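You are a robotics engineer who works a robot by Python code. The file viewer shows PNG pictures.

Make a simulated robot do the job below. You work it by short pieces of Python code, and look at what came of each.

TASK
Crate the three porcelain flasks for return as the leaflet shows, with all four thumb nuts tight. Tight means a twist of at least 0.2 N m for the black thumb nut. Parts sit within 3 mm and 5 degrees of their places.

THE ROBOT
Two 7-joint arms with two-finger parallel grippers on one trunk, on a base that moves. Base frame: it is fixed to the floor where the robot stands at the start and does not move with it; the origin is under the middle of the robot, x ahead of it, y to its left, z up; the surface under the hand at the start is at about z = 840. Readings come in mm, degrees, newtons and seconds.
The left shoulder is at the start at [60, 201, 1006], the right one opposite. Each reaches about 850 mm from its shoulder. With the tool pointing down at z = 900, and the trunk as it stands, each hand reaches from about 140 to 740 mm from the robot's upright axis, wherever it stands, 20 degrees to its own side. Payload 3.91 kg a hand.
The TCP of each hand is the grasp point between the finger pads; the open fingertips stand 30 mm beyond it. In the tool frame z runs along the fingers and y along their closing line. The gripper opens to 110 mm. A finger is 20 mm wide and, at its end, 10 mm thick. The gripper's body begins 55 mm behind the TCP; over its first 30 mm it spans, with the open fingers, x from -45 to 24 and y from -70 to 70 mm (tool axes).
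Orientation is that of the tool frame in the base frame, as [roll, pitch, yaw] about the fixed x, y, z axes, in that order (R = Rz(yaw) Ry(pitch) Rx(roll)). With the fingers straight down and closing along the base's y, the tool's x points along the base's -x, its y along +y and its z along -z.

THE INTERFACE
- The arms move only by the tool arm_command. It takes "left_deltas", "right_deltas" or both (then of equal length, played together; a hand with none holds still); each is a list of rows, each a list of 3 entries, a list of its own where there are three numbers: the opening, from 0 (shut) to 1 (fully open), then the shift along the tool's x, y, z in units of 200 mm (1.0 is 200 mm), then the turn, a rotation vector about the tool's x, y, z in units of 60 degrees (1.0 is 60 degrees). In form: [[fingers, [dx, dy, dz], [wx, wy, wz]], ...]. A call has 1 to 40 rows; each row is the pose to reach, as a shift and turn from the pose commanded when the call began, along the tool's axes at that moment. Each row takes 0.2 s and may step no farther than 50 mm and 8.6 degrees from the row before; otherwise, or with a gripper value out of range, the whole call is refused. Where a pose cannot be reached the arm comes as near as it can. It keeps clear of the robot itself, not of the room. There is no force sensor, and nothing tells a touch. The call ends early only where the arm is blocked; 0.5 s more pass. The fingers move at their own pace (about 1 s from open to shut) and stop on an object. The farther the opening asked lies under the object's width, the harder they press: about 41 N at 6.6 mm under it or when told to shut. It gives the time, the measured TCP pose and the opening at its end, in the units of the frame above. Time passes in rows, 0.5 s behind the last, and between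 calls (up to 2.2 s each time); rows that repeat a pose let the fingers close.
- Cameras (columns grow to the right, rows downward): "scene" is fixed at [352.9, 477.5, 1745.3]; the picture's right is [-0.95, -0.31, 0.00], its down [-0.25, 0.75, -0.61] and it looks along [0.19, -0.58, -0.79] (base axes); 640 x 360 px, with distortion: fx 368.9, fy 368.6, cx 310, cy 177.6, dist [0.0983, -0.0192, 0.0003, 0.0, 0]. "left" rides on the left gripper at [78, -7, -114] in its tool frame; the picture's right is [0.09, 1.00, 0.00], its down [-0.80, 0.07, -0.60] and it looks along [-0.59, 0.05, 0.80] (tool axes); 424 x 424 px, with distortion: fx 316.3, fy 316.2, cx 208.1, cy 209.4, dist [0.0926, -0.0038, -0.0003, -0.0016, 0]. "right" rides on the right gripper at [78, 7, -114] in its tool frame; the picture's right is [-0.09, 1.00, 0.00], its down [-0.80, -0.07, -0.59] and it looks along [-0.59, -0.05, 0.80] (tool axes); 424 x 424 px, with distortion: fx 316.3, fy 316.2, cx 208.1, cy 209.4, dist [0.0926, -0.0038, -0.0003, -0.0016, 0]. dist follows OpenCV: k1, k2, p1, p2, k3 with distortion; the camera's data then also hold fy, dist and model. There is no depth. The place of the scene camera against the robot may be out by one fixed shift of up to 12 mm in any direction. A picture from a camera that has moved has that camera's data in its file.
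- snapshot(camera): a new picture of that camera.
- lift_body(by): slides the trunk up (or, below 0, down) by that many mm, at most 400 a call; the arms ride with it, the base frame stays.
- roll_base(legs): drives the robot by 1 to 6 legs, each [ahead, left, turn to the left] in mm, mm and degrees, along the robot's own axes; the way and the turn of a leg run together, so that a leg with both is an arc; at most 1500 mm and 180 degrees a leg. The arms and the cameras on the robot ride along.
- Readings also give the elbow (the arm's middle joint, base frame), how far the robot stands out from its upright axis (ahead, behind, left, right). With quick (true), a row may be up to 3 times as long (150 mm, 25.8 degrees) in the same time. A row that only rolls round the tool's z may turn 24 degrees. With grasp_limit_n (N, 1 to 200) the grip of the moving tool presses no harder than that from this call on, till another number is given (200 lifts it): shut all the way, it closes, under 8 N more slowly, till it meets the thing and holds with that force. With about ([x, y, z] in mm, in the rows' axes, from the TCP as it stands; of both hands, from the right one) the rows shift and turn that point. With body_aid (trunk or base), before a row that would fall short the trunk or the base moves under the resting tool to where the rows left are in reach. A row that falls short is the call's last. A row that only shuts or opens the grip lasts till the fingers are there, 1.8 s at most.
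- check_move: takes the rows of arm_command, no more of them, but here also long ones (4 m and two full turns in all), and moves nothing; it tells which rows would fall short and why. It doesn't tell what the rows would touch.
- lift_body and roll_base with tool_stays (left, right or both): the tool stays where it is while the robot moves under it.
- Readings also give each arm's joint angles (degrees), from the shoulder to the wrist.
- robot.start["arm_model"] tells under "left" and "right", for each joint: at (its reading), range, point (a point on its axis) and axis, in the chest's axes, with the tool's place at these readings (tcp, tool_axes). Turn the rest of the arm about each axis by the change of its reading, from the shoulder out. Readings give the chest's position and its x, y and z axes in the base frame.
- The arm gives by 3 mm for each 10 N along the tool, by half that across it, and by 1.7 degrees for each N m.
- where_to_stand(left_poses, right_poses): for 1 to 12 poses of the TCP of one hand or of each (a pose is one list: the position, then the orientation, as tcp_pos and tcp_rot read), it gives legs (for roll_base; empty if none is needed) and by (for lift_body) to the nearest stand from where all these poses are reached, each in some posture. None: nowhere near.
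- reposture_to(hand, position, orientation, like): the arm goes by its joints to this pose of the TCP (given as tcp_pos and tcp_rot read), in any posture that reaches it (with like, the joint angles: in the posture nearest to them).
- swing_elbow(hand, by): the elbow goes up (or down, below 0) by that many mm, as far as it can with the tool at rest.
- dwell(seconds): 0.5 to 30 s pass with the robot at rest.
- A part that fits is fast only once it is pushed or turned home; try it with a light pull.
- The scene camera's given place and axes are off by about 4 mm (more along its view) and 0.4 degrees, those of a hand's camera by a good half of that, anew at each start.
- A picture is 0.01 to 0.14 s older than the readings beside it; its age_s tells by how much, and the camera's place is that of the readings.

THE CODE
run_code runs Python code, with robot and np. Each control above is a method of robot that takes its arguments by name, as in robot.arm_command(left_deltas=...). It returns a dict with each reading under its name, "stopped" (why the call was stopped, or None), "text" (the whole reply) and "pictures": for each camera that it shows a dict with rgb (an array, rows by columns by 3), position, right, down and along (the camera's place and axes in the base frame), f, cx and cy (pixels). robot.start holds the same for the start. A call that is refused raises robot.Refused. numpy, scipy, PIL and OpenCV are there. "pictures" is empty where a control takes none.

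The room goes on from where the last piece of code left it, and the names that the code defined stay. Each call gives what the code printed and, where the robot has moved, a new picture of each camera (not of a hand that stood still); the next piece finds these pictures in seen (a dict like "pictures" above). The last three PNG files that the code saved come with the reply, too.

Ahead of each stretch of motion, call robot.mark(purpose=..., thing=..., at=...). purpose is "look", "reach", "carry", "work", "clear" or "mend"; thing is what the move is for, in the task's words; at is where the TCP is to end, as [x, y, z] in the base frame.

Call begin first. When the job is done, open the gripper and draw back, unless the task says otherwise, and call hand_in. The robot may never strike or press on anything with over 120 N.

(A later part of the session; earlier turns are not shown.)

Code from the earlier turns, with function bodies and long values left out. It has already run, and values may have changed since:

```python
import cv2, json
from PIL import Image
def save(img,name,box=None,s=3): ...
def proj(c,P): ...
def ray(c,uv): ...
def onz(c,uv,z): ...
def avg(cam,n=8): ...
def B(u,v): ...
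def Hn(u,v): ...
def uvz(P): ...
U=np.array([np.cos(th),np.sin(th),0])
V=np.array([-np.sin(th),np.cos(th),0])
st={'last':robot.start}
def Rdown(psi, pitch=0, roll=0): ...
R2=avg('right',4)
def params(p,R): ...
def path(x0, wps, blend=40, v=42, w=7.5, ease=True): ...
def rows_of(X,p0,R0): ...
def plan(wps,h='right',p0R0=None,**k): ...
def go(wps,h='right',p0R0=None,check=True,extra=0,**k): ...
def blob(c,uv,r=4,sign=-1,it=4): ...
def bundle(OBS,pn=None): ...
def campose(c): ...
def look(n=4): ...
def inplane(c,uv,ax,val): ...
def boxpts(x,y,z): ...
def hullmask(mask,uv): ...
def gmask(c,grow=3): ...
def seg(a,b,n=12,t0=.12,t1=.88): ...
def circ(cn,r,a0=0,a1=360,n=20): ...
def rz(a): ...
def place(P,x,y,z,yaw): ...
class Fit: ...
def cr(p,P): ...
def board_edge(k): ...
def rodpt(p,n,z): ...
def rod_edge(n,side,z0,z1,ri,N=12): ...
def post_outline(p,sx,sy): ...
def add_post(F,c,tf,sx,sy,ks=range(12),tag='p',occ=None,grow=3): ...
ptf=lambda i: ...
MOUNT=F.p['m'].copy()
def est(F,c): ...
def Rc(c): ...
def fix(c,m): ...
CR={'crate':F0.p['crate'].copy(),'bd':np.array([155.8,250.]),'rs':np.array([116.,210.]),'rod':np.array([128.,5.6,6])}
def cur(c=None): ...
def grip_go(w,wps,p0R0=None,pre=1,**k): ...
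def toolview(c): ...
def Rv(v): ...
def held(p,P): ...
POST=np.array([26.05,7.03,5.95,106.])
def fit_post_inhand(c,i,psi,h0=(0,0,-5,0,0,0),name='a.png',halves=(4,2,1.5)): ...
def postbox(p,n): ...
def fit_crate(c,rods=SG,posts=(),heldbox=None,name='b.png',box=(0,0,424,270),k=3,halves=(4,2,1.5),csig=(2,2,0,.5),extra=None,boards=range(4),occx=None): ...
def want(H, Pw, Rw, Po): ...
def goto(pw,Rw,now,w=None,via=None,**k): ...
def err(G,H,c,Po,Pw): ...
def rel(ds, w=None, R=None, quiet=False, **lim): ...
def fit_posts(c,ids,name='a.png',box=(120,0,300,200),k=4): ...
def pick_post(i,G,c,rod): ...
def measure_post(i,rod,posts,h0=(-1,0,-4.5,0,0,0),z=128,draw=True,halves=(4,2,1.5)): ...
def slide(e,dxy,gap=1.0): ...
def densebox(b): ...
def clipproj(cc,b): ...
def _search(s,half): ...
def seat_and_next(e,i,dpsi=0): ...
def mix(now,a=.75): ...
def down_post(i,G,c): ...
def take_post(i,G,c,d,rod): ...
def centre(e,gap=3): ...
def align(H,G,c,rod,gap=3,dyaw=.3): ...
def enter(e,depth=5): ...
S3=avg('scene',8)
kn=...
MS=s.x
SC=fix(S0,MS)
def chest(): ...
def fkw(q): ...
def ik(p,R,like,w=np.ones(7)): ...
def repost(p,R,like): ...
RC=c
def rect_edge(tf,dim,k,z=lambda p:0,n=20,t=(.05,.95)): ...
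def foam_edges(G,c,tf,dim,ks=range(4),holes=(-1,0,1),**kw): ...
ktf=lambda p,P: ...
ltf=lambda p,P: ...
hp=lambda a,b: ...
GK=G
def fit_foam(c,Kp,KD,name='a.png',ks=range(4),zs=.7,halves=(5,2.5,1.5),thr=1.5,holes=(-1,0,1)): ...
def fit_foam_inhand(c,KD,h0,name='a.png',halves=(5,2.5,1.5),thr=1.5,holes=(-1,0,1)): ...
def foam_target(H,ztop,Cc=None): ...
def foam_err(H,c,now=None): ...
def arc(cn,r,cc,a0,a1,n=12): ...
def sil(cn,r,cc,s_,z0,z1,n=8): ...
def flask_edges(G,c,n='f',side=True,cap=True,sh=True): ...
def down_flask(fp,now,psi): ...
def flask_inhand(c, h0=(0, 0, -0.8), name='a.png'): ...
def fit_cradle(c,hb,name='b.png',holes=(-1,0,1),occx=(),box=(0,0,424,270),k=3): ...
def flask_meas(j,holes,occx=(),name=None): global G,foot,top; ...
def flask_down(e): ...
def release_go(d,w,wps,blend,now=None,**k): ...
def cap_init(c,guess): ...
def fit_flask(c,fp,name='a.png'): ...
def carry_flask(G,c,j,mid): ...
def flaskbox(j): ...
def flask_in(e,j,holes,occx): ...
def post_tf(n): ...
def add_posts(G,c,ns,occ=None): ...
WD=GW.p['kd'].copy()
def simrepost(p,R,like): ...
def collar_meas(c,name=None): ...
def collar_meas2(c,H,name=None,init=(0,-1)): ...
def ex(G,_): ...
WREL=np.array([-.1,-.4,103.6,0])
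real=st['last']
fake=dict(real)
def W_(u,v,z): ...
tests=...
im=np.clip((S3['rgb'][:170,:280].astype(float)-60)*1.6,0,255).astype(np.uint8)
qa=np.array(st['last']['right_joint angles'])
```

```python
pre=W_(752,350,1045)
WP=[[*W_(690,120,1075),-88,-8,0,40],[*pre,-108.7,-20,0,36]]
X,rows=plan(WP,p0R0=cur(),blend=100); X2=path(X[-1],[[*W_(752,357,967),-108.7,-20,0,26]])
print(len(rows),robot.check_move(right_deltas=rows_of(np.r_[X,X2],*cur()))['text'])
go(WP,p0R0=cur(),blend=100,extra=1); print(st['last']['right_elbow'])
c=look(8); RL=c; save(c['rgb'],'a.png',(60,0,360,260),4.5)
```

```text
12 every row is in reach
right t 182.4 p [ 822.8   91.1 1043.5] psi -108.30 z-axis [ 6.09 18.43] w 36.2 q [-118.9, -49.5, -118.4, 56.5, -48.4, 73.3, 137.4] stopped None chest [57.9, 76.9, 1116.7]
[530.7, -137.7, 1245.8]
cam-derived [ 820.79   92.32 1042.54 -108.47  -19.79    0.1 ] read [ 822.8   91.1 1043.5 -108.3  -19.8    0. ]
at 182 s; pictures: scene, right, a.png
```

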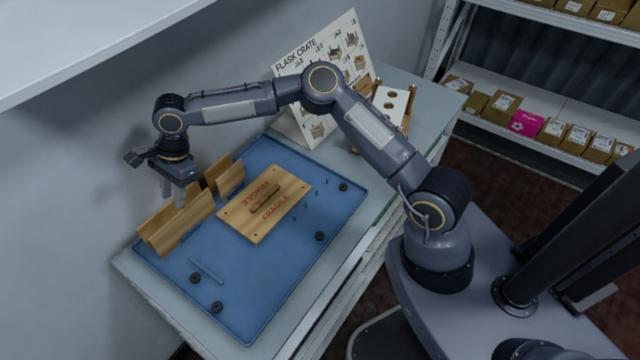

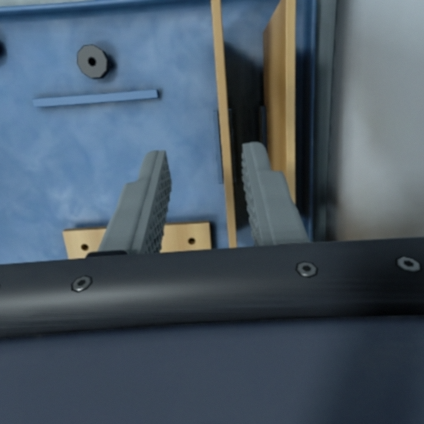

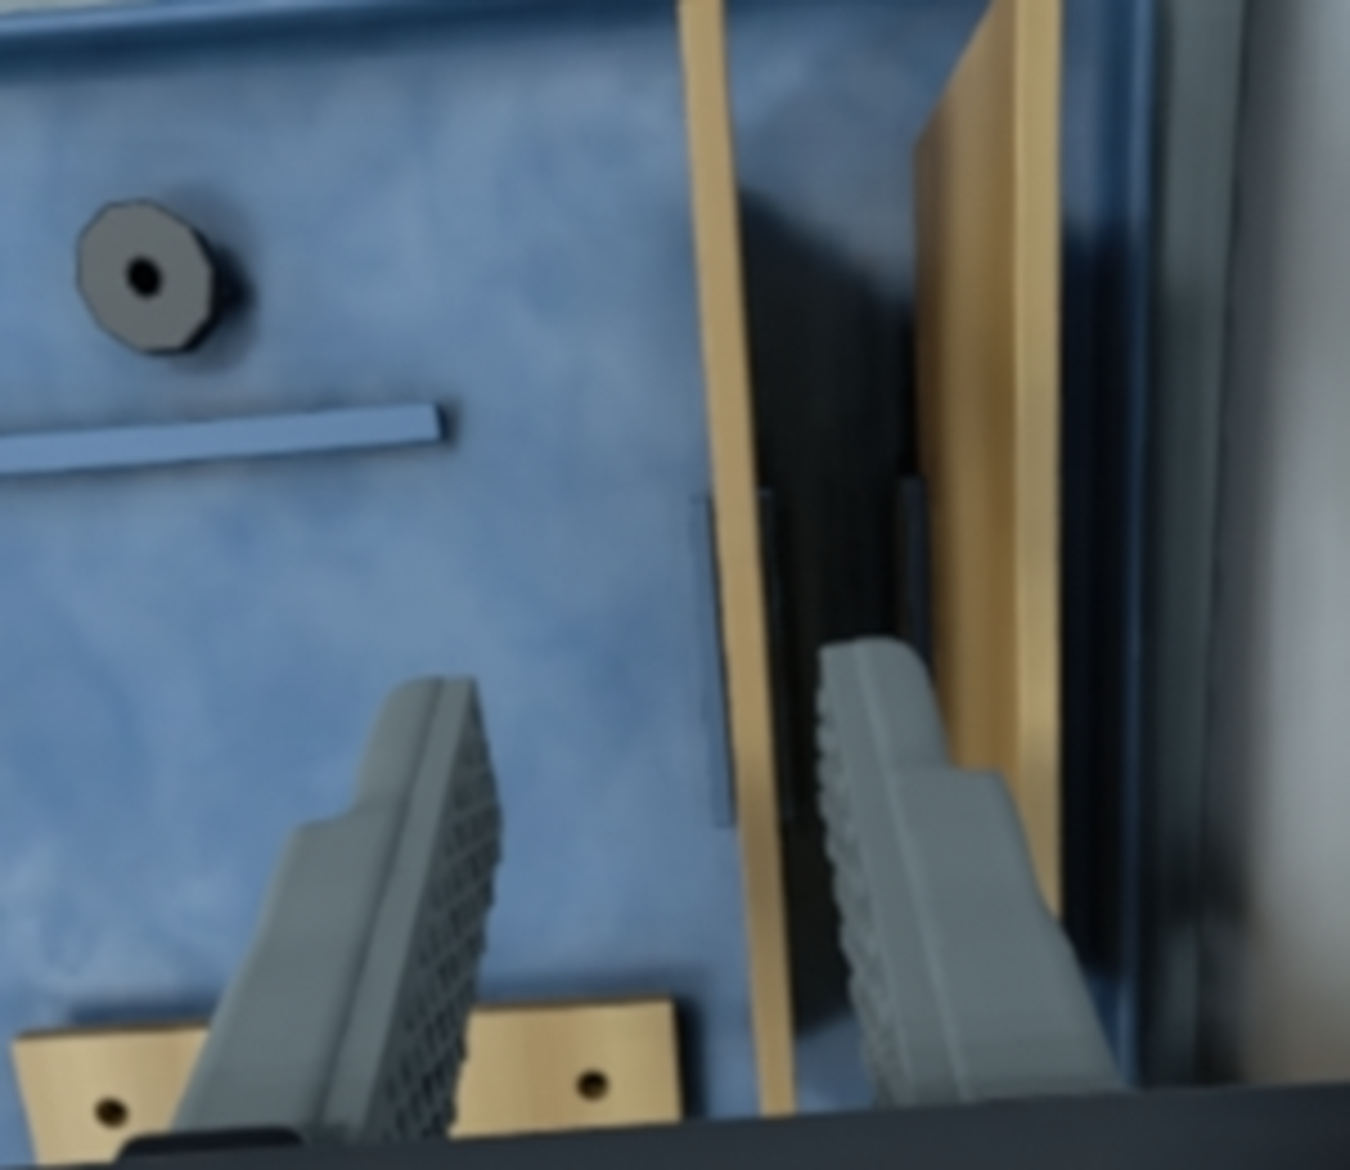

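```python
def wtf(n): return lambda p,P:place(np.array(P,float)@Rv([p[n][4],0,0]).T,*p[n][:4])     # wall frame: x along (toward -v), y toward +u, z up from its foot
def wseg(n,dim,a,b,N=16,t=(.05,.95)):
    return lambda p,cc:wtf(n)(p,seg(np.array(a)*[p[dim][0]/2,p[dim][2]/2,p[dim][1]],np.array(b)*[p[dim][0]/2,p[dim][2]/2,p[dim][1]],N,*t))
def wbox(p,n,dim): return wtf(n)(p,boxpts((-p[dim][0]/2,p[dim][0]/2),(-p[dim][2]/2,p[dim][2]/2),(0,p[dim][1])))
G=Fit(); G.view(RL,1.2,.07); G.view(RC); G.view(R2,1,.05)
S3s=dict(S3); iS=G.view(S3s,4,.3); G.p['e%d'%iS]=MS-MOUNT
G.par('wl',[193,104,5.5],[4,4,1]); G.par('ws',[99,104,5.5],[4,4,1])
for n,u,v in (('L1',762,355),('L2',807,355),('S1',764,181),('S2',809,181)): G.par(n,[*W_(u,v,843),-108.7,0],[6,6,1,1.5,1])
anch=[('nut4',GK.p['nut4'],(60+143/4.5-.5,276/4.5-.5),B(424,837),Hn(1091,439),Hn(968,764)),('h1',ltf(GK.p,[105,58,0]),(60+111/4.5-.5,1112/4.5-.5),B(728,624),Hn(322,317),Hn(740,540)),('h2',ltf(GK.p,[105,-58,0]),(60+592/4.5-.5,1084/4.5-.5),B(577,516),Hn(438,726),Hn(612,707))]
for n,P,a,b,cq,d in anch:
    G.par(n,P,1); fn=(lambda n:lambda p:p[n])(n); G.point(RL,fn,blob(RL,a,6),.4); G.point(S3s,fn,blob(S3,b,2.5),.3); G.point(RC,fn,blob(RC,cq,6),.6); G.point(R2,fn,blob(R2,d,3.5),.4)
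for P,uv in kn[:2]+kn[3:7]: G.point(S3s,(lambda P:lambda p:P)(P),uv,.5)
cs=lambda n,dim,a:(lambda p:wtf(n)(p,np.array(a)*[p[dim][0]/2,p[dim][2]/2,p[dim][1]]))
for n,dim,a,b in [('L2','wl',(136,602),(437,348)),('L1','wl',(196,646),(496,389)),('S2','ws',(473,318),(599,209)),('S1','ws',(530,352),(658,242))]:
    G.point(S3s,cs(n,dim,[-1,0,1]),B(*a),.7); G.point(S3s,cs(n,dim,[1,0,1]),B(*b),.7)
G.point(RC,cs('L1','wl',[-1,-1,0]),Hn(1075,763),.7); G.point(RC,cs('L1','wl',[1,-1,0]),Hn(476,802),.7); G.point(RC,cs('S1','ws',[-1,-1,0]),Hn(386,807),.7)
G.point(RL,cs('L2','wl',[-1,-1,0]),(60+915/4.5-.5,148/4.5-.5),.7)
G.point(R2,cs('S1','ws',[-1,-1,1]),Hn(497,847),1); G.point(R2,cs('S1','ws',[-1,-1,0]),Hn(526,712),1); G.point(R2,cs('L1','wl',[1,-1,0]),Hn(577,746),1)
G.solve((3,)); G.report(['wl','ws','L1','L2','S1','S2'])
for n in ('L1','L2'):
    for s_ in (-1,1): G.edge(RL,wseg(n,'wl',[-1,s_,1],[1,s_,1],30),tag=n)
G.edge(RL,wseg('L2','wl',[-1,-1,0],[-1,-1,1]),tag='L2end'); G.edge(RL,wseg('L2','wl',[-1,-1,0],[-.4,-1,0]),tag='L2foot')
for s_ in (-1,1): G.edge(RC,wseg('L1','wl',[s_,-1,0],[s_,-1,.4],8),tag='L1end'); G.edge(RC,wseg('L1','wl',[s_,-1,0],[s_*.4,-1,0],8),tag='L1foot')
G.edge(S3s,wseg('L2','wl',[-1,1,1],[1,1,1],20),tag='s'); G.edge(S3s,wseg('S2','ws',[-1,1,1],[1,1,1],12),tag='s')
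G.solve((4,2,1.5)); G.report(edges=True); G.draw(RL,'a.png',(150,0,330,260),4); G.draw(S3s,'b.png',(125,140,260,270),7); GL=G
for n in ('L1','L2','S1','S2'): print(n,uvz(G.p[n][:3]))
```

```text
wl [193.82 102.79   5.32] +- [0.99 2.15 0.98]
ws [ 99.92 103.79   5.68] +- [1.79 2.03 0.98]
L1 [ 834.61   90.74  843.2  -107.96    0.44] +- [1.11 0.72 0.9  0.36 0.79]
L2 [ 876.61   77.09  843.01 -108.1     0.27] +- [1.4  0.92 0.96 0.72 0.84]
S1 [ 779.73  -76.92  842.84 -108.3    -0.01] +- [1.35 1.25 0.91 1.08 0.81]
S2 [ 822.76  -88.92  843.   -108.16    0.06] +- [2.46 2.26 0.99 1.19 0.96]
e0 [-0.18 -0.01  0.51  0.01  0.    0.  ] +- [0.6  0.57 0.78 0.07 0.07 0.06]
e1 [ 0.   -0.11  0.12  0.    0.    0.01] +- [0.46 0.45 0.58 0.05 0.05 0.05]
e2 [ 0.38  0.85 -0.06 -0.02  0.01 -0.  ] +- [0.6  0.6  0.94 0.05 0.05 0.05]
e3 [ -1.4   -7.77 -13.33   0.37  -0.11  -0.2 ] +- [3.04 3.06 1.96 0.17 0.17 0.12]
wl [194.22 102.27   6.18] +- [0.59 1.51 0.11]
ws [100.17 103.62   4.86] +- [1.78 2.03 0.94]
L1 [ 834.14   90.97  843.31 -108.03    0.62] +- [0.78 0.51 0.79 0.09 0.42]
L2 [ 876.28   77.16  842.25 -108.1    -0.04] +- [0.67 0.6  0.93 0.15 0.19]
S1 [ 779.63  -76.97  842.88 -108.14   -0.15] +- [1.34 1.25 0.91 1.08 0.81]
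S2 [ 819.3   -86.91  842.9  -107.77    0.2 ] +- [2.16 2.13 0.99 0.79 0.96]
nut4 [751.05 207.85 855.91] +- [0.48 0.48 0.67]
h1 [653.55  51.23 858.98] +- [0.44 0.46 0.65]
h2 [762.75  13.27 858.96] +- [0.49 0.5  0.67]
0L1[26]0.01 0L1[26]-0.01 0L2[16]-0.02 0L2[16]0.16 0L2end[13]-0.08 0L2foot[16]-0.06 1L1end[7]-0.03 1L1foot[8]-0.14 1L1end[7]-0.08 1L1foot[8]0.05 3s[11]-1.12 3s[12]-0.12
L1 [[760.94 353.6  843.31]]
L2 [[805.28 354.03 842.25]]
S1 [[763.15 177.05 842.88]]
S2 [[803.92 180.35 842.9 ]]
at 182 s; pictures: a.png, b.png
```

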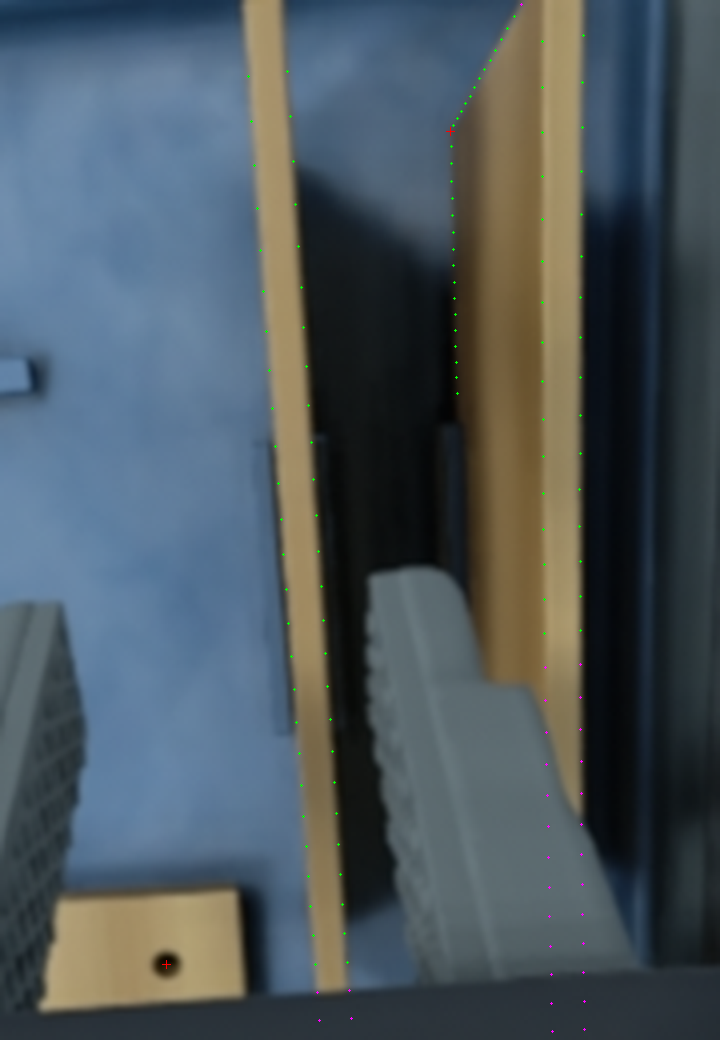

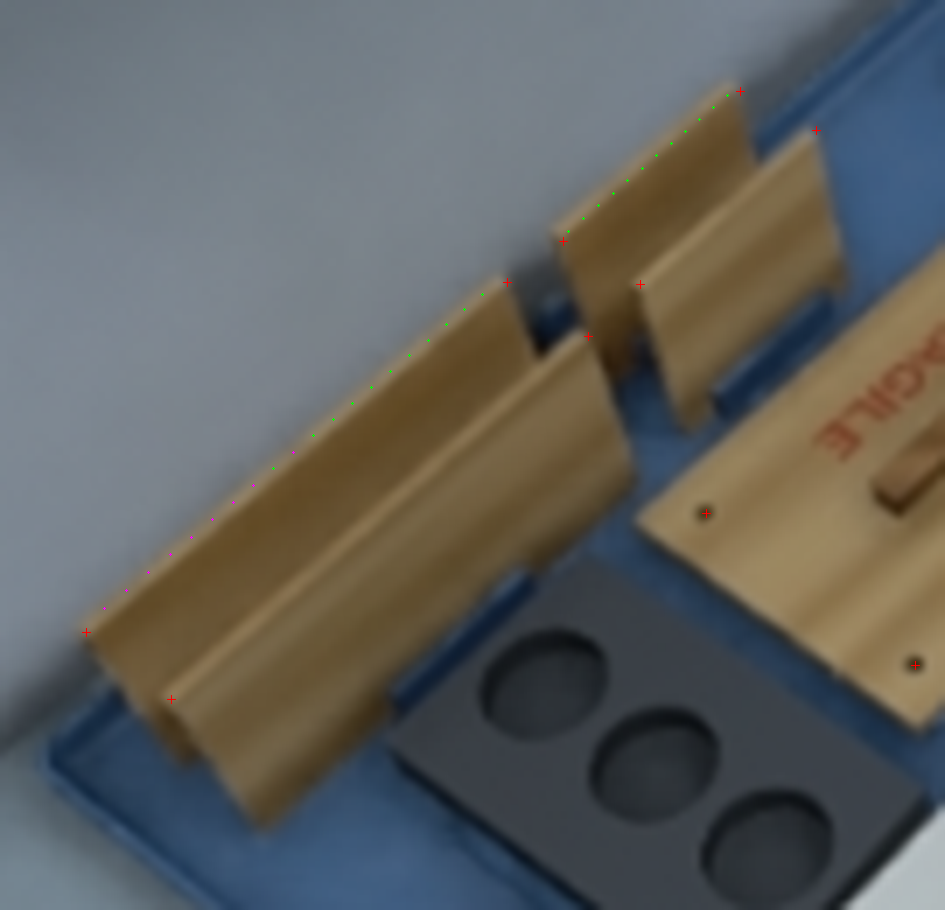

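```python
WL=np.array([194.1,104,6.1])
def wall_grasp_pose(Gp,n,dim,off,pitch,depth=14):
    tip=wtf(n)(Gp,[-off,0,Gp[dim][1]]); tip[2]=946.5-depth; R=Rdown(Gp[n][3],pitch); return tip-30*R[:,2],R
pg,Rg=wall_grasp_pose(GL.p,'L1','wl',13,-20); xg=params(pg,Rg); print(xg)
robot.mark(purpose='reach',thing='first long wall',at=[float(a) for a in pg])
go([[xg[0],xg[1],1000,*xg[3:],30],[*xg,28]],p0R0=mix(est(GL,RL),.7),v=25,blend=15)
c=look(8); RG=c
def fit_wall_standing(c,n,Gp,name='a.png',others=()):
    G=Fit(); G.view(c,1,.07); G.par('wl',WL,[0,.7,.1]); G.par(n,np.r_[Gp[n][:2],842.5,Gp[n][3:]],[.7,.5,.3,.15,.5]); G.par('nut4',GL.p['nut4'],.25)
    u=proj(fix(c,MOUNT),GL.p['nut4'])[0]; G.point(c,lambda p:p['nut4'],blob(c,u,8),.3)
    for s_ in (-1,1): G.edge(c,wseg(n,'wl',[-1,s_,1],[1,s_,1],40),tag=n)
    G.solve((5,2,1.5)); G.report(edges=True); G.draw(c,name,(0,0,360,260),3.5); return G
G=fit_wall_standing(c,'L1',GL.p); p,R=est(G,c); print('top centre in tool',R.T@(wtf('L1')(G.p,[0,0,104])-p),params(p,R))
```

```text
[ 833.93   93.92  960.69 -108.03  -20.      0.  ]
right t 184.4 p [834.4  94.5 959.3] psi -108.10 z-axis [ 6.09 18.63] w 28.3 q [-118.9, -57.6, -121.1, 55.9, -51.9, 66.3, 135.5] stopped None chest [58.0, 76.9, 1116.7]
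cam-derived [ 835.37   94.59  959.99 -108.12  -19.91   -0.1 ] read [ 834.4   94.5  959.3 -108.1  -20.     0. ]
e0 [-0.98  0.74 -0.61 -0.01 -0.01  0.  ] +- [0.53 0.53 0.8  0.07 0.07 0.07]
wl [194.1  103.55   5.88] +- [0.   0.69 0.08]
L1 [ 834.61   90.89  842.42 -108.      0.2 ] +- [0.59 0.5  0.3  0.11 0.34]
nut4 [751.06 207.88 855.91] +- [0.24 0.24 0.25]
0L1[23]0.25 0L1[24]-0.41
top centre in tool [-7.98  1.1  12.43] [ 834.24   94.45  960.83 -108.13  -19.9    -0.12]
at 184 s; pictures: scene, right, a.png
```

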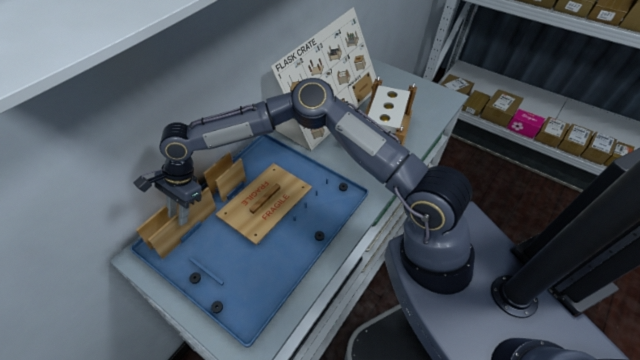

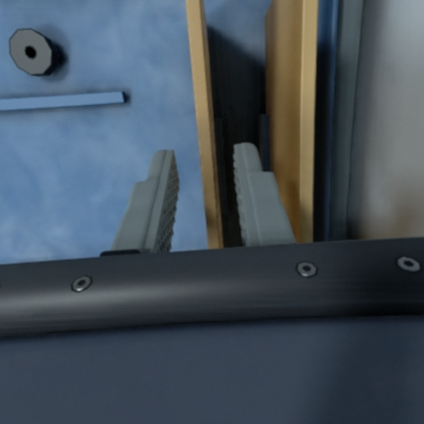

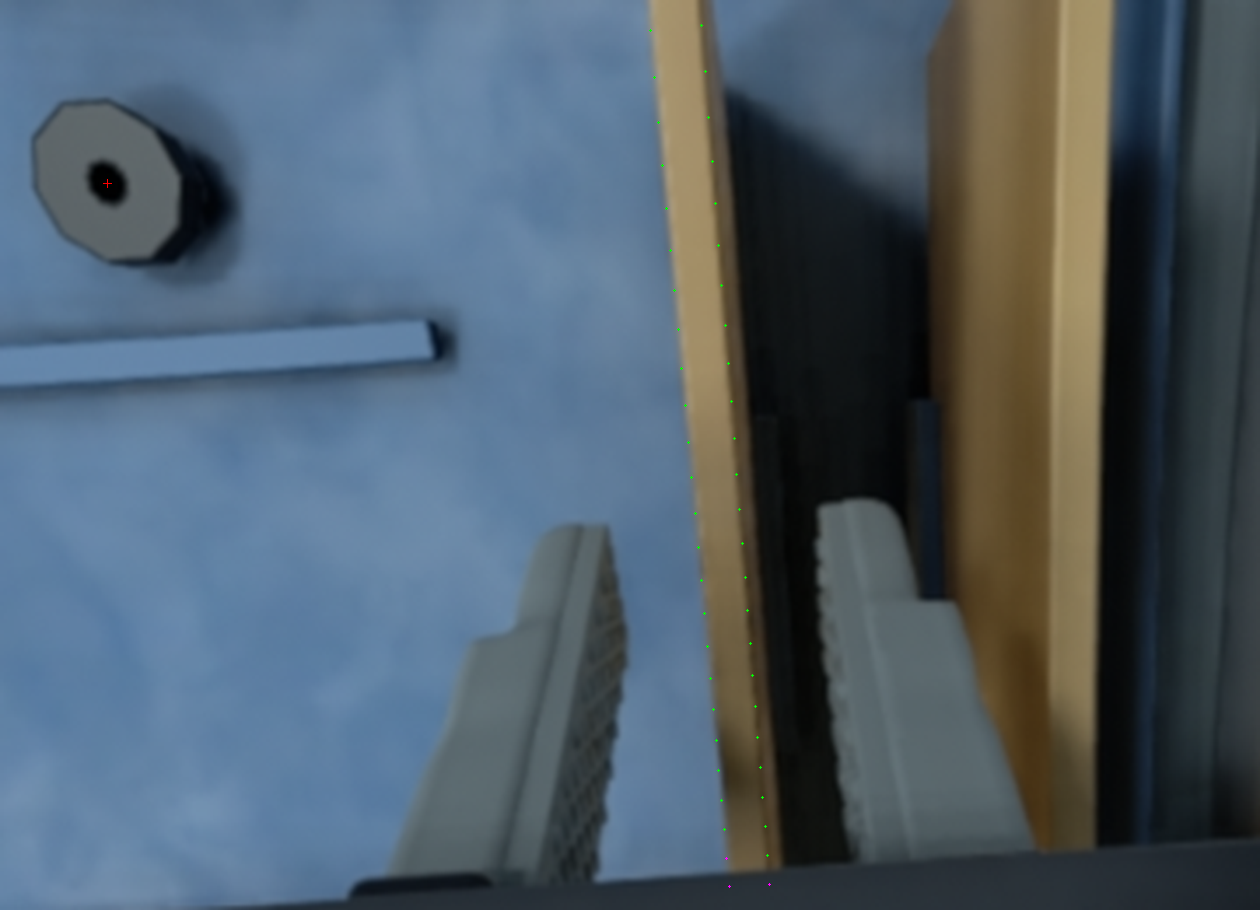

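```python
cc=G.cam(0); print('room wall',uvz(onz(cc,[(359.5,20),(347,230)],839.5)))
S5=avg('scene',6); p,R=est(G,c); im=np.array(Image.fromarray(S5['rgb']).crop((125,130,225,240)).resize((1000,1100),Image.LANCZOS)); SC2=GL.cam(3)
for P in boxpts((-24,24),(-70,-60,60,70),(-55,)): 
    u=(proj(SC2,p+R@P)[0]+.5-[125,130])*10; cv2.circle(im,(int(u[0]),int(u[1])),3,(255,0,0) if abs(P[1])>65 else (0,255,0),-1)
Image.fromarray(np.clip(im*1.6,0,255).astype(np.uint8)).save('b.png')
HW={'h':np.r_[R.T@(wtf('L1')(G.p,[0,0,104])-p),0,0,0],'R0':(R.T@rz(G.p['L1'][3])).ravel()}; print(HW)
robot.mark(purpose='carry',thing='first long wall',at=[459,-454,1000])
d=R@np.array([0,1.,0]); x=params(p,R)
rel([[*d[:2]*.9,0]]*3+[[*d[:2]*.9,z] for z in (4,14,30,55,85,110,125)],w=[20]+[0]*9,R=R,grasp_limit_n=200)
def wall_inhand(c,HW,dims,name='a.png',halves=(4,2,1.5)):
    G=Fit(); t=toolview(c); G.view(t,0,0); G.par('R0',HW['R0'],0); G.par('h0',HW['h'][:3]*[1,0,1],0); G.par('d',[0,0,0,0],[.5,.6,2,1.5]); G.par('th',[dims[2]],.1)
    tf=lambda p,P:(np.array(P,float)@Rv([p['d'][2],0,p['d'][3]]).T+[0,p['d'][0],p['d'][1]])@p['R0'].reshape(3,3).T+p['h0']
    L,Hh=dims[0]/2,dims[1]; fm=lambda p:np.r_[tf(p,[0,0,0])]
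    for s_ in (-1,1): G.edge(t,(lambda s_:lambda p,cc:tf(p,seg([-L,s_*p['th'][0]/2,0],[L,s_*p['th'][0]/2,0],60,.02,.98)))(s_),tag='top%d'%s_,grow=2,thr=1.5)
    sy=np.sign((HW['R0'].reshape(3,3).T@np.array([0,1,0]))[1])
    G.edge(t,lambda p,cc:tf(p,seg([-L,sy*p['th'][0]/2,-Hh],[L,sy*p['th'][0]/2,-Hh],50,.02,.98)),tag='foot',grow=2)
    G.solve(halves); G.report(edges=True); G.tf=lambda P:tf(G.p,P)
    if name: G.draw(t,name,(160,0,260,260),5,1.2)
    return G
c=look(8); H=wall_inhand(c,HW,WL,halves=(2,1.5,1.5))
```

```text
room wall [[866.59 443.13 839.5 ]
 [868.78 290.93 839.5 ]]
{'h': array([-7.98,  1.1 , 12.43,  0.  ,  0.  ,  0.  ]), 'R0': array([-0.94,  0.  ,  0.34,  0.  ,  1.  , -0.  , -0.34, -0.  , -0.94])}
right t 187.4 p [ 834.    93.4 1088.1] psi -108.10 z-axis [ 5.99 18.66] w 4.9 q [-123.4, -48.8, -117.5, 47.2, -48.2, 81.1, 135.0] stopped None chest [58.1, 76.9, 1116.7]
cam-derived [ 833.3    92.87 1088.35 -108.17  -19.85   -0.26] read [ 834.    93.4 1088.1 -108.1  -20.    -0.1]
d [-0.47 -0.19  0.47  0.16] +- [0.14 0.6  0.07 0.14]
th [5.94] +- [0.09]
0top-1[19]1.00 0top1[17]-0.18 0foot[21]-0.07
at 187 s; pictures: scene, right, b.png, a.png
```

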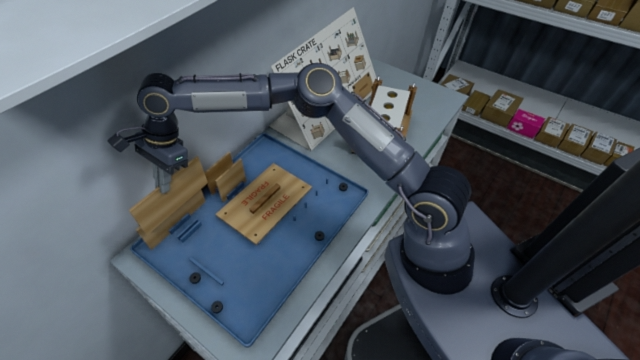

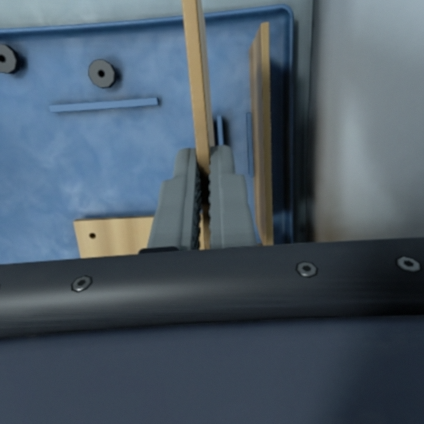

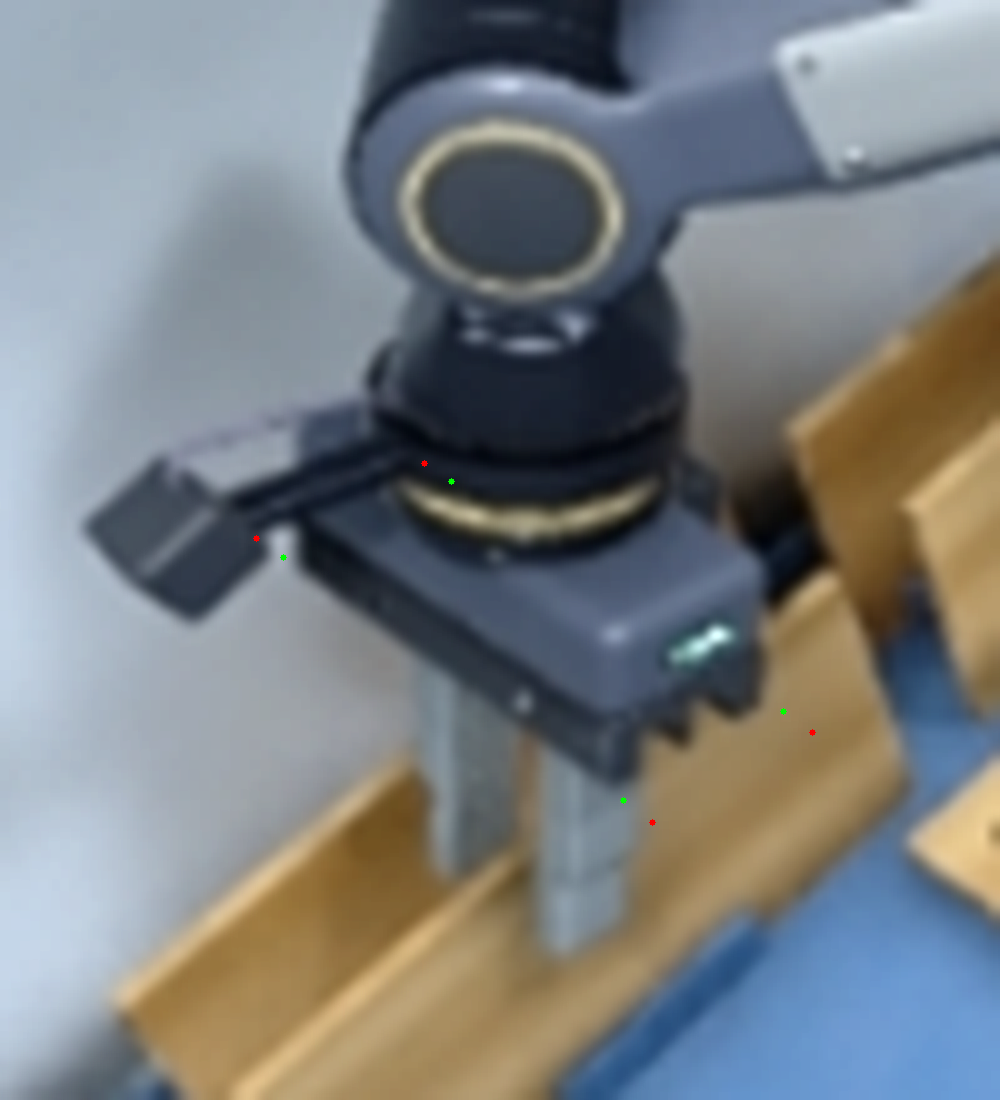

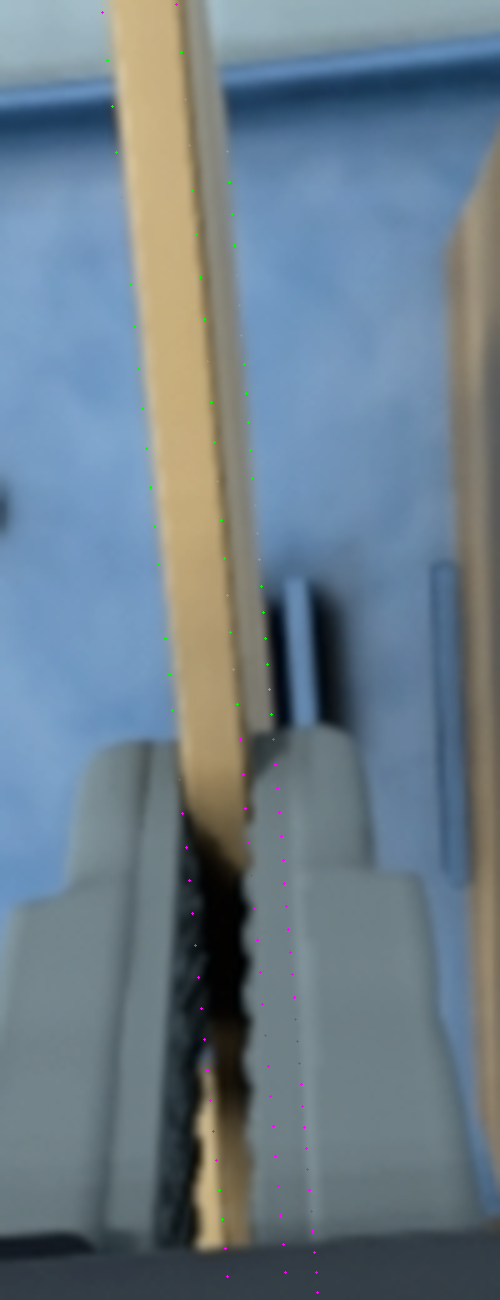

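```python
WL[2]=5.3
H=wall_inhand(c,HW,WL,halves=(3,2,1.5),name=None)
def wall_want(H,dims,Cc,side,gap,along=0,lat=0):
    # side: ('x',+1) long wall at +x ... returns tool pose; wall x axis along the hand's look direction
    pos,yaw=side; Rw=rz(Cc[3]+yaw); O=H.tf([0,0,0]); Rh=np.c_[H.tf([1,0,0])-O,H.tf([0,1,0])-O,H.tf([0,0,1])-O]
    R=Rw@Rh.T; P=place([*pos,106+gap],*Cc)+Rw@np.array([along,lat,0]); return P-R@H.tf([0,0,-dims[1]]),R
SIDE={'F':((58,0),-90),'N':((-58,0),-90)}
pw,Rw=wall_want(H,WL,CR['crate'],SIDE['F'],12); xw=params(pw,Rw); print(xw)
WP=[[*W_(690,250,1125),-106,-20,0,0],[xw[0]+6,xw[1]+40,1135,-91,*xw[4:],0],[xw[0],xw[1],1128,*xw[3:],0],[*xw,0]]
X,rows=plan(WP,p0R0=cur(),blend=[70,30,8]); print(len(rows),robot.check_move(right_deltas=rows)['text']); print(np.c_[X[:,:4],uvz(X[:,:3])[:,:2]].round())
```

```text
d [-0.33  0.12  0.51  0.08] +- [0.13 0.59 0.07 0.13]
th [5.37] +- [0.07]
0top-1[20]-0.06 0top1[17]0.02 0foot[21]-0.02
[ 459.72 -454.44 1101.09  -90.89  -19.9    -0.66]
19 every row is in reach
[[ 817.   80. 1094. -108.  748.  338.]
 [ 787.   57. 1105. -107.  727.  306.]
 [ 757.   32. 1115. -106.  707.  273.]
 [ 731.    3. 1122. -106.  691.  237.]
 [ 707.  -29. 1126. -104.  679.  200.]
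 [ 685.  -62. 1127. -103.  669.  161.]
 [ 664.  -96. 1128. -102.  660.  122.]
 [ 643. -130. 1128. -101.  651.   83.]
 [ 622. -163. 1129. -100.  642.   45.]
 [ 601. -197. 1130.  -99.  633.    6.]
 [ 580. -231. 1131.  -97.  623.  -33.]
 [ 559. -265. 1132.  -96.  614.  -72.]
 [ 538. -299. 1132.  -95.  605. -110.]
 [ 517. -332. 1133.  -94.  596. -149.]
 [ 496. -366. 1134.  -93.  587. -188.]
 [ 475. -400. 1134.  -92.  578. -227.]
 [ 462. -438. 1131.  -91.  578. -266.]
 [ 460. -454. 1115.  -91.  581. -283.]
 [ 460. -454. 1101.  -91.  581. -283.]]
at 187 s; pictures: scene
```

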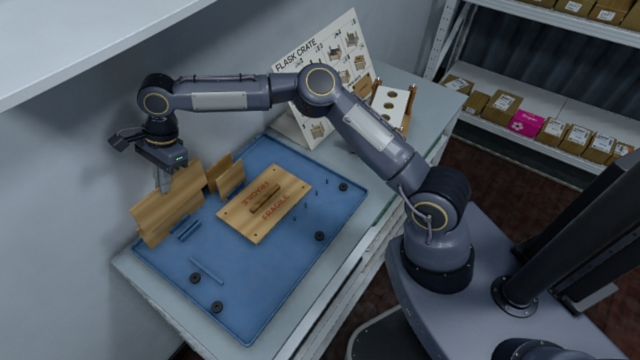

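```python
pw,Rw=wall_want(H,WL,CR['crate'],SIDE['F'],29); xw=params(pw,Rw)
go([[*W_(690,250,1128),-106,-20,0,0],[xw[0]+6,xw[1]+40,1135,-91,*xw[4:],0],[*xw,0]],p0R0=cur(),blend=[70,30],extra=1)
def crate_top_fit(c,hb=(),name='b.png',posts=('NL','FL'),box=(0,0,424,260),k=3.3,halves=(5,2.5,1.5),walls=(),holes=(-1,0,1),ks=range(4)):
    G=Fit(); G.view(c,.8,.05)
    for n,v in CR.items(): G.par(n,v,0)
    G.par('crate',CR['crate'],[1.5,1.5,.4,.4]); G.par('post',POST,0); G.par('kd',WD,0); G.par('wr',WREL,[.5,.5,.3,.15])
    pc,Rc_=campose(c); hbw=[np.array(b)@Rc_.T+pc for b in hb]; oc=lambda p:hbw
    G.wtf=lambda p,P:cr(p,place(P,*p['wr'][:3],p['wr'][3]-90))
    foam_edges(G,c,G.wtf,'kd',occ=oc,holes=holes,ks=ks); add_posts(G,c,posts,occ=oc)
    G.solve(halves); G.report(['crate','wr']+['q'+n for n in posts])
    if name: G.draw(c,name,box,k)
    return G
def wall_err(G,H,c,dims,side):
    p,R=est(G,c); pos,yaw=side; Rw=rz(G.p['crate'][3]+yaw); O=cr(G.p,[*pos,106]); out=[]
    for s_ in (-1,1): out.append(Rw.T@(p+R@H.tf([s_*dims[0]/2,0,-dims[1]])-O)-[s_*dims[0]/2,0,0])
    top=Rw.T@(p+R@H.tf([0,0,0])-O)-[0,0,dims[1]]
    print('near foot (along,across,gap)',out[0],'far foot',out[1],'top mid',top); return np.array(out),top
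def wall_meas(dims,side,posts=('NL','FL'),names=(None,'b.png'),**k):
    c=look(8); H=wall_inhand(c,HW,dims,halves=(3,2,1.5),name=names[0]); hb=[H.tf(boxpts((-dims[0]/2,dims[0]/2),(-3,3),(0,-dims[1])))]
    G=crate_top_fit(c,hb,names[1],posts,**k); e,top=wall_err(G,H,c,dims,side); return c,H,G,e
c,H,G,e=wall_meas(WL,SIDE['F'])
```

```text
right t 192.0 p [ 460.9 -453.4 1115.9] psi -90.90 z-axis [-0.09 19.6 ] w 4.9 q [-31.0, -50.1, -84.3, 53.6, -43.9, 109.1, 53.4] stopped None chest [55.8, 76.4, 1115.6]
cam-derived [ 458.87 -453.57 1113.73  -90.95  -20.11   -0.49] read [ 460.9 -453.4 1115.9  -90.9  -20.    -0.4]
d [-0.23  0.06  0.46  0.17] +- [0.12 0.59 0.06 0.11]
th [5.33] +- [0.07]
0top-1[20]-0.05 0top1[11]0.06 0foot[21]0.01
crate [ 400.22 -455.71  864.58   -0.5 ] +- [0.79 0.75 0.37 0.14]
wr [ -0.4   -0.62 103.61   0.04] +- [0.35 0.23 0.28 0.12]
qNL [-0.06  0.51 -1.2 ] +- [0.31 0.19 0.37]
qFL [0.31 0.22 1.05] +- [0.32 0.34 0.98]
near foot (along,across,gap) [ 0.66  0.74 25.99] far foot [ 0.65  0.69 25.31] top mid [ 1.02  0.52 25.65]
at 192 s; pictures: scene, right, b.png
```

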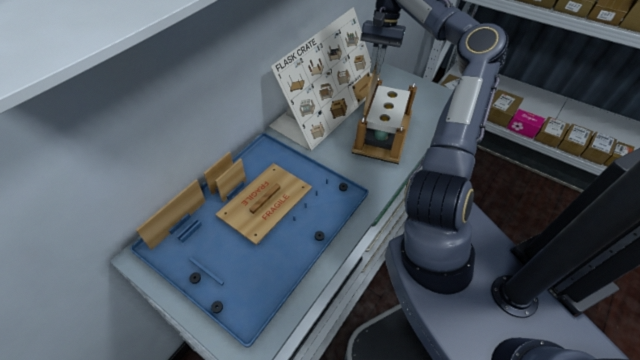

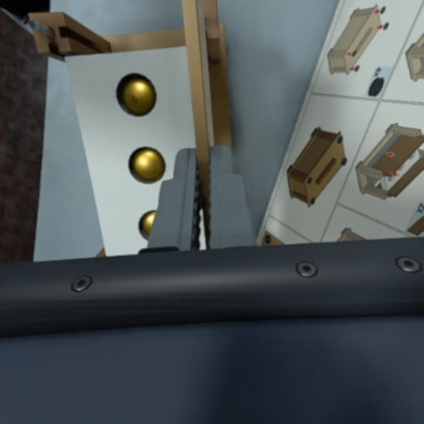

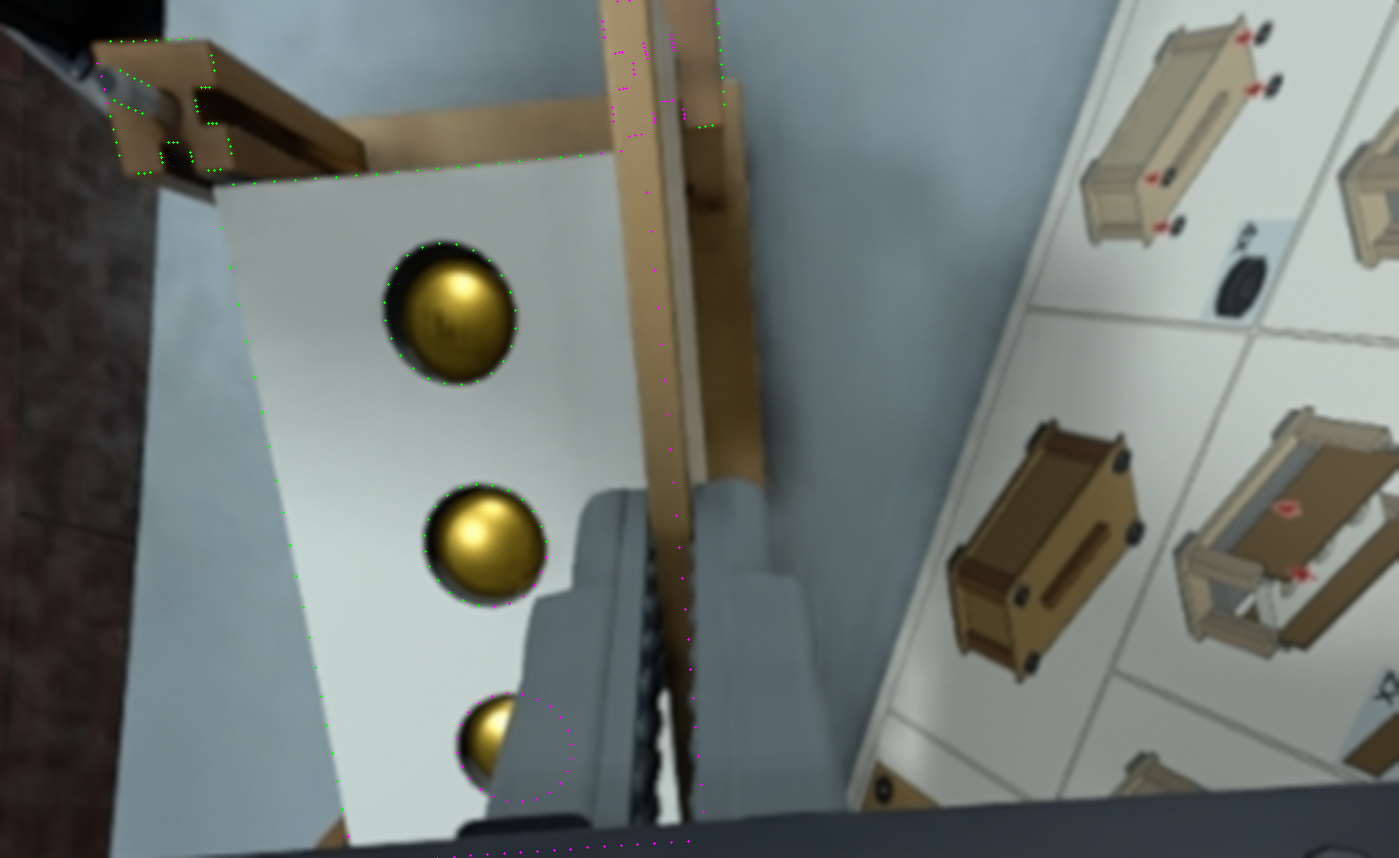

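```python
def wall_move(e,side,dz,k=.8,n=4,lat0=0,yaw=True,L=194):
    Rw=rz(CR['crate'][3]+side[1]); m=e.mean(0); d=-Rw@np.array([m[0],m[1]-lat0,0])*k; dy=-np.degrees((e[1,1]-e[0,1])/L)*k if yaw else 0
    fr=np.array([.25,.6,.88,1.]) if n==4 else np.linspace(0,1,n+1)[1:]
    rel([[d[0]*min(1,f*2.5),d[1]*min(1,f*2.5),dz*f,dy*min(1,f*2.5)] for f in fr])
wall_move(e,SIDE['F'],-(e[:,2].min()-3.5),lat0=.2)
c,H,G,e=wall_meas(WL,SIDE['F'])
save(c['rgb'],'a.png',(170,0,250,90),10)
```

```text
right t 193.1 p [ 461.1 -454.1 1091.1] psi -91.00 z-axis [-0.06 19.6 ] w 4.9 q [-30.5, -51.8, -85.0, 56.5, -44.6, 106.1, 53.8] stopped None chest [55.7, 76.4, 1115.6]
cam-derived [ 460.2  -454.81 1090.91  -90.96  -20.09   -0.32] read [ 461.1 -454.1 1091.1  -91.   -20.    -0.4]
d [-0.25  0.07  0.46  0.17] +- [0.12 0.59 0.06 0.11]
th [5.34] +- [0.07]
0top-1[20]-0.04 0top1[12]0.05 0foot[21]-0.00
crate [ 401.89 -456.88  864.5    -0.49] +- [0.78 0.75 0.37 0.13]
wr [ -0.3   -0.74 103.55   0.04] +- [0.35 0.22 0.28 0.12]
qNL [ 0.1   0.46 -1.35] +- [0.31 0.19 0.37]
qFL [0.34 0.33 1.11] +- [0.32 0.34 1.12]
near foot (along,across,gap) [0.41 0.33 3.59] far foot [ 0.4  -0.03  2.96] top mid [ 0.75 -0.31  3.27]
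at 193 s; pictures: scene, right, b.png, a.png
```

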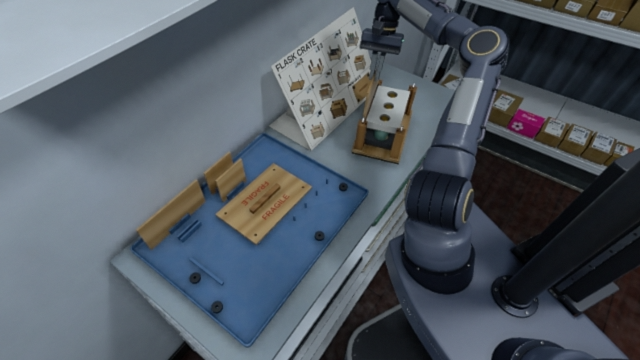

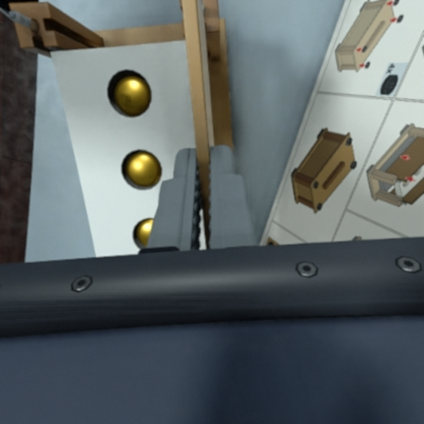

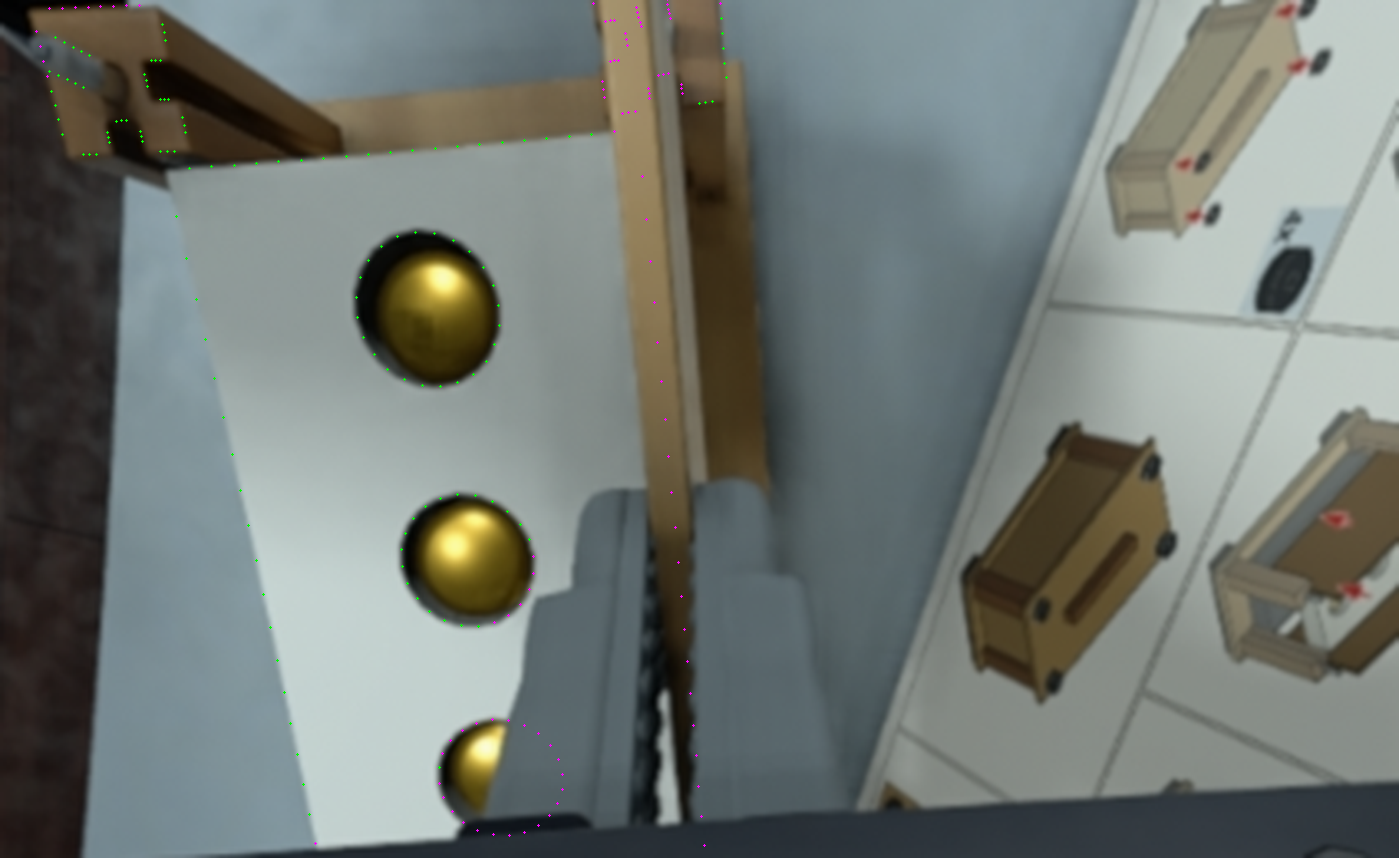

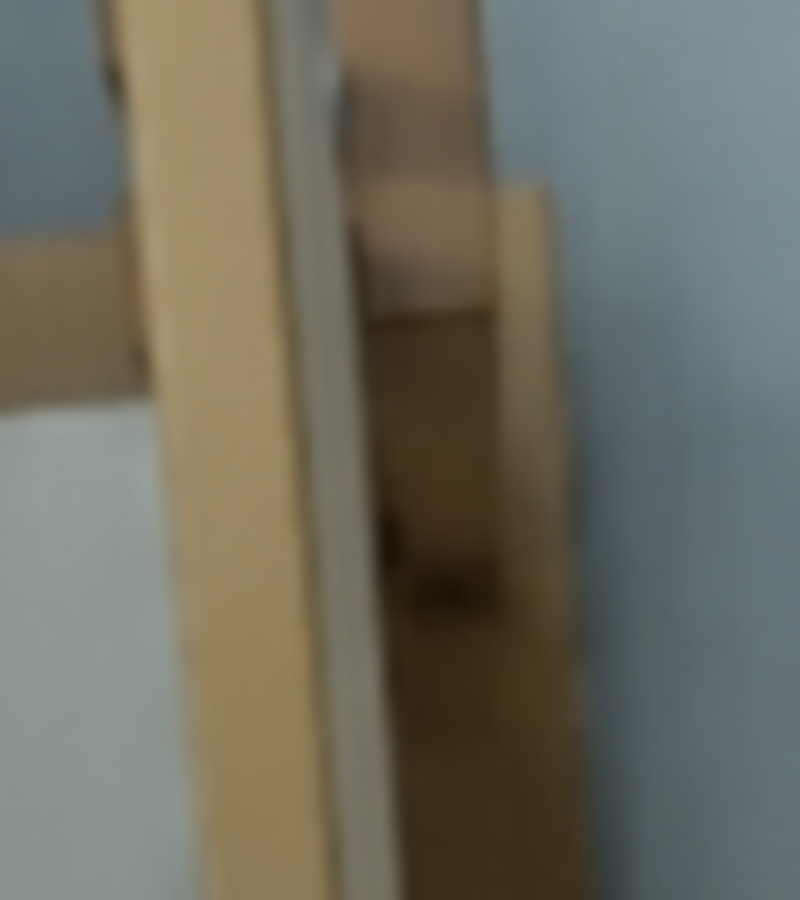

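```python
c0=c; S6=avg('scene',6)
rel([[0,.15,-1.5],[0,.3,-3],[0,.3,-4.5],[0,.3,-6.5],[0,.3,-9]])
c,H,G,e=wall_meas(WL,SIDE['F'],names=(None,None)); S7=avg('scene',6)
def side_by_side(ims,box,k,name,gain=1.3):
    Image.fromarray(np.clip(np.concatenate([np.array(Image.fromarray(i['rgb']).crop(box).resize(((box[2]-box[0])*k,(box[3]-box[1])*k),Image.LANCZOS)) for i in ims],1)*gain,0,255).astype(np.uint8)).save(name)
side_by_side([c0,c],(170,0,240,150),6,'a.png'); side_by_side([S6,S7],(350,50,410,140),9,'b.png')
```

```text
right t 194.3 p [ 460.6 -454.2 1082.7] psi -91.00 z-axis [-0.06 19.6 ] w 4.9 q [-30.6, -52.5, -85.4, 57.3, -44.9, 105.1, 53.9] stopped None chest [55.7, 76.4, 1115.6]
cam-derived [ 460.61 -453.75 1082.05  -91.03  -20.07   -0.49] read [ 460.6 -454.2 1082.7  -91.   -20.    -0.4]
d [-0.25  0.08  0.46  0.18] +- [0.12 0.59 0.06 0.11]
th [5.35] +- [0.07]
0top-1[20]-0.09 0top1[12]0.06 0foot[21]0.01
crate [ 401.64 -456.18  864.59   -0.52] +- [0.77 0.75 0.37 0.13]
wr [ -0.3   -0.7  103.58   0.04] +- [0.35 0.22 0.28 0.12]
qNL [ 0.1   0.43 -1.37] +- [0.31 0.19 0.37]
qFL [0.22 0.29 1.21] +- [0.33 0.35 1.3 ]
near foot (along,across,gap) [ 0.28  0.67 -5.73] far foot [ 0.28  0.42 -6.28] top mid [ 0.58  0.39 -6.01]
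at 194 s; pictures: scene, right, a.png, b.png
```

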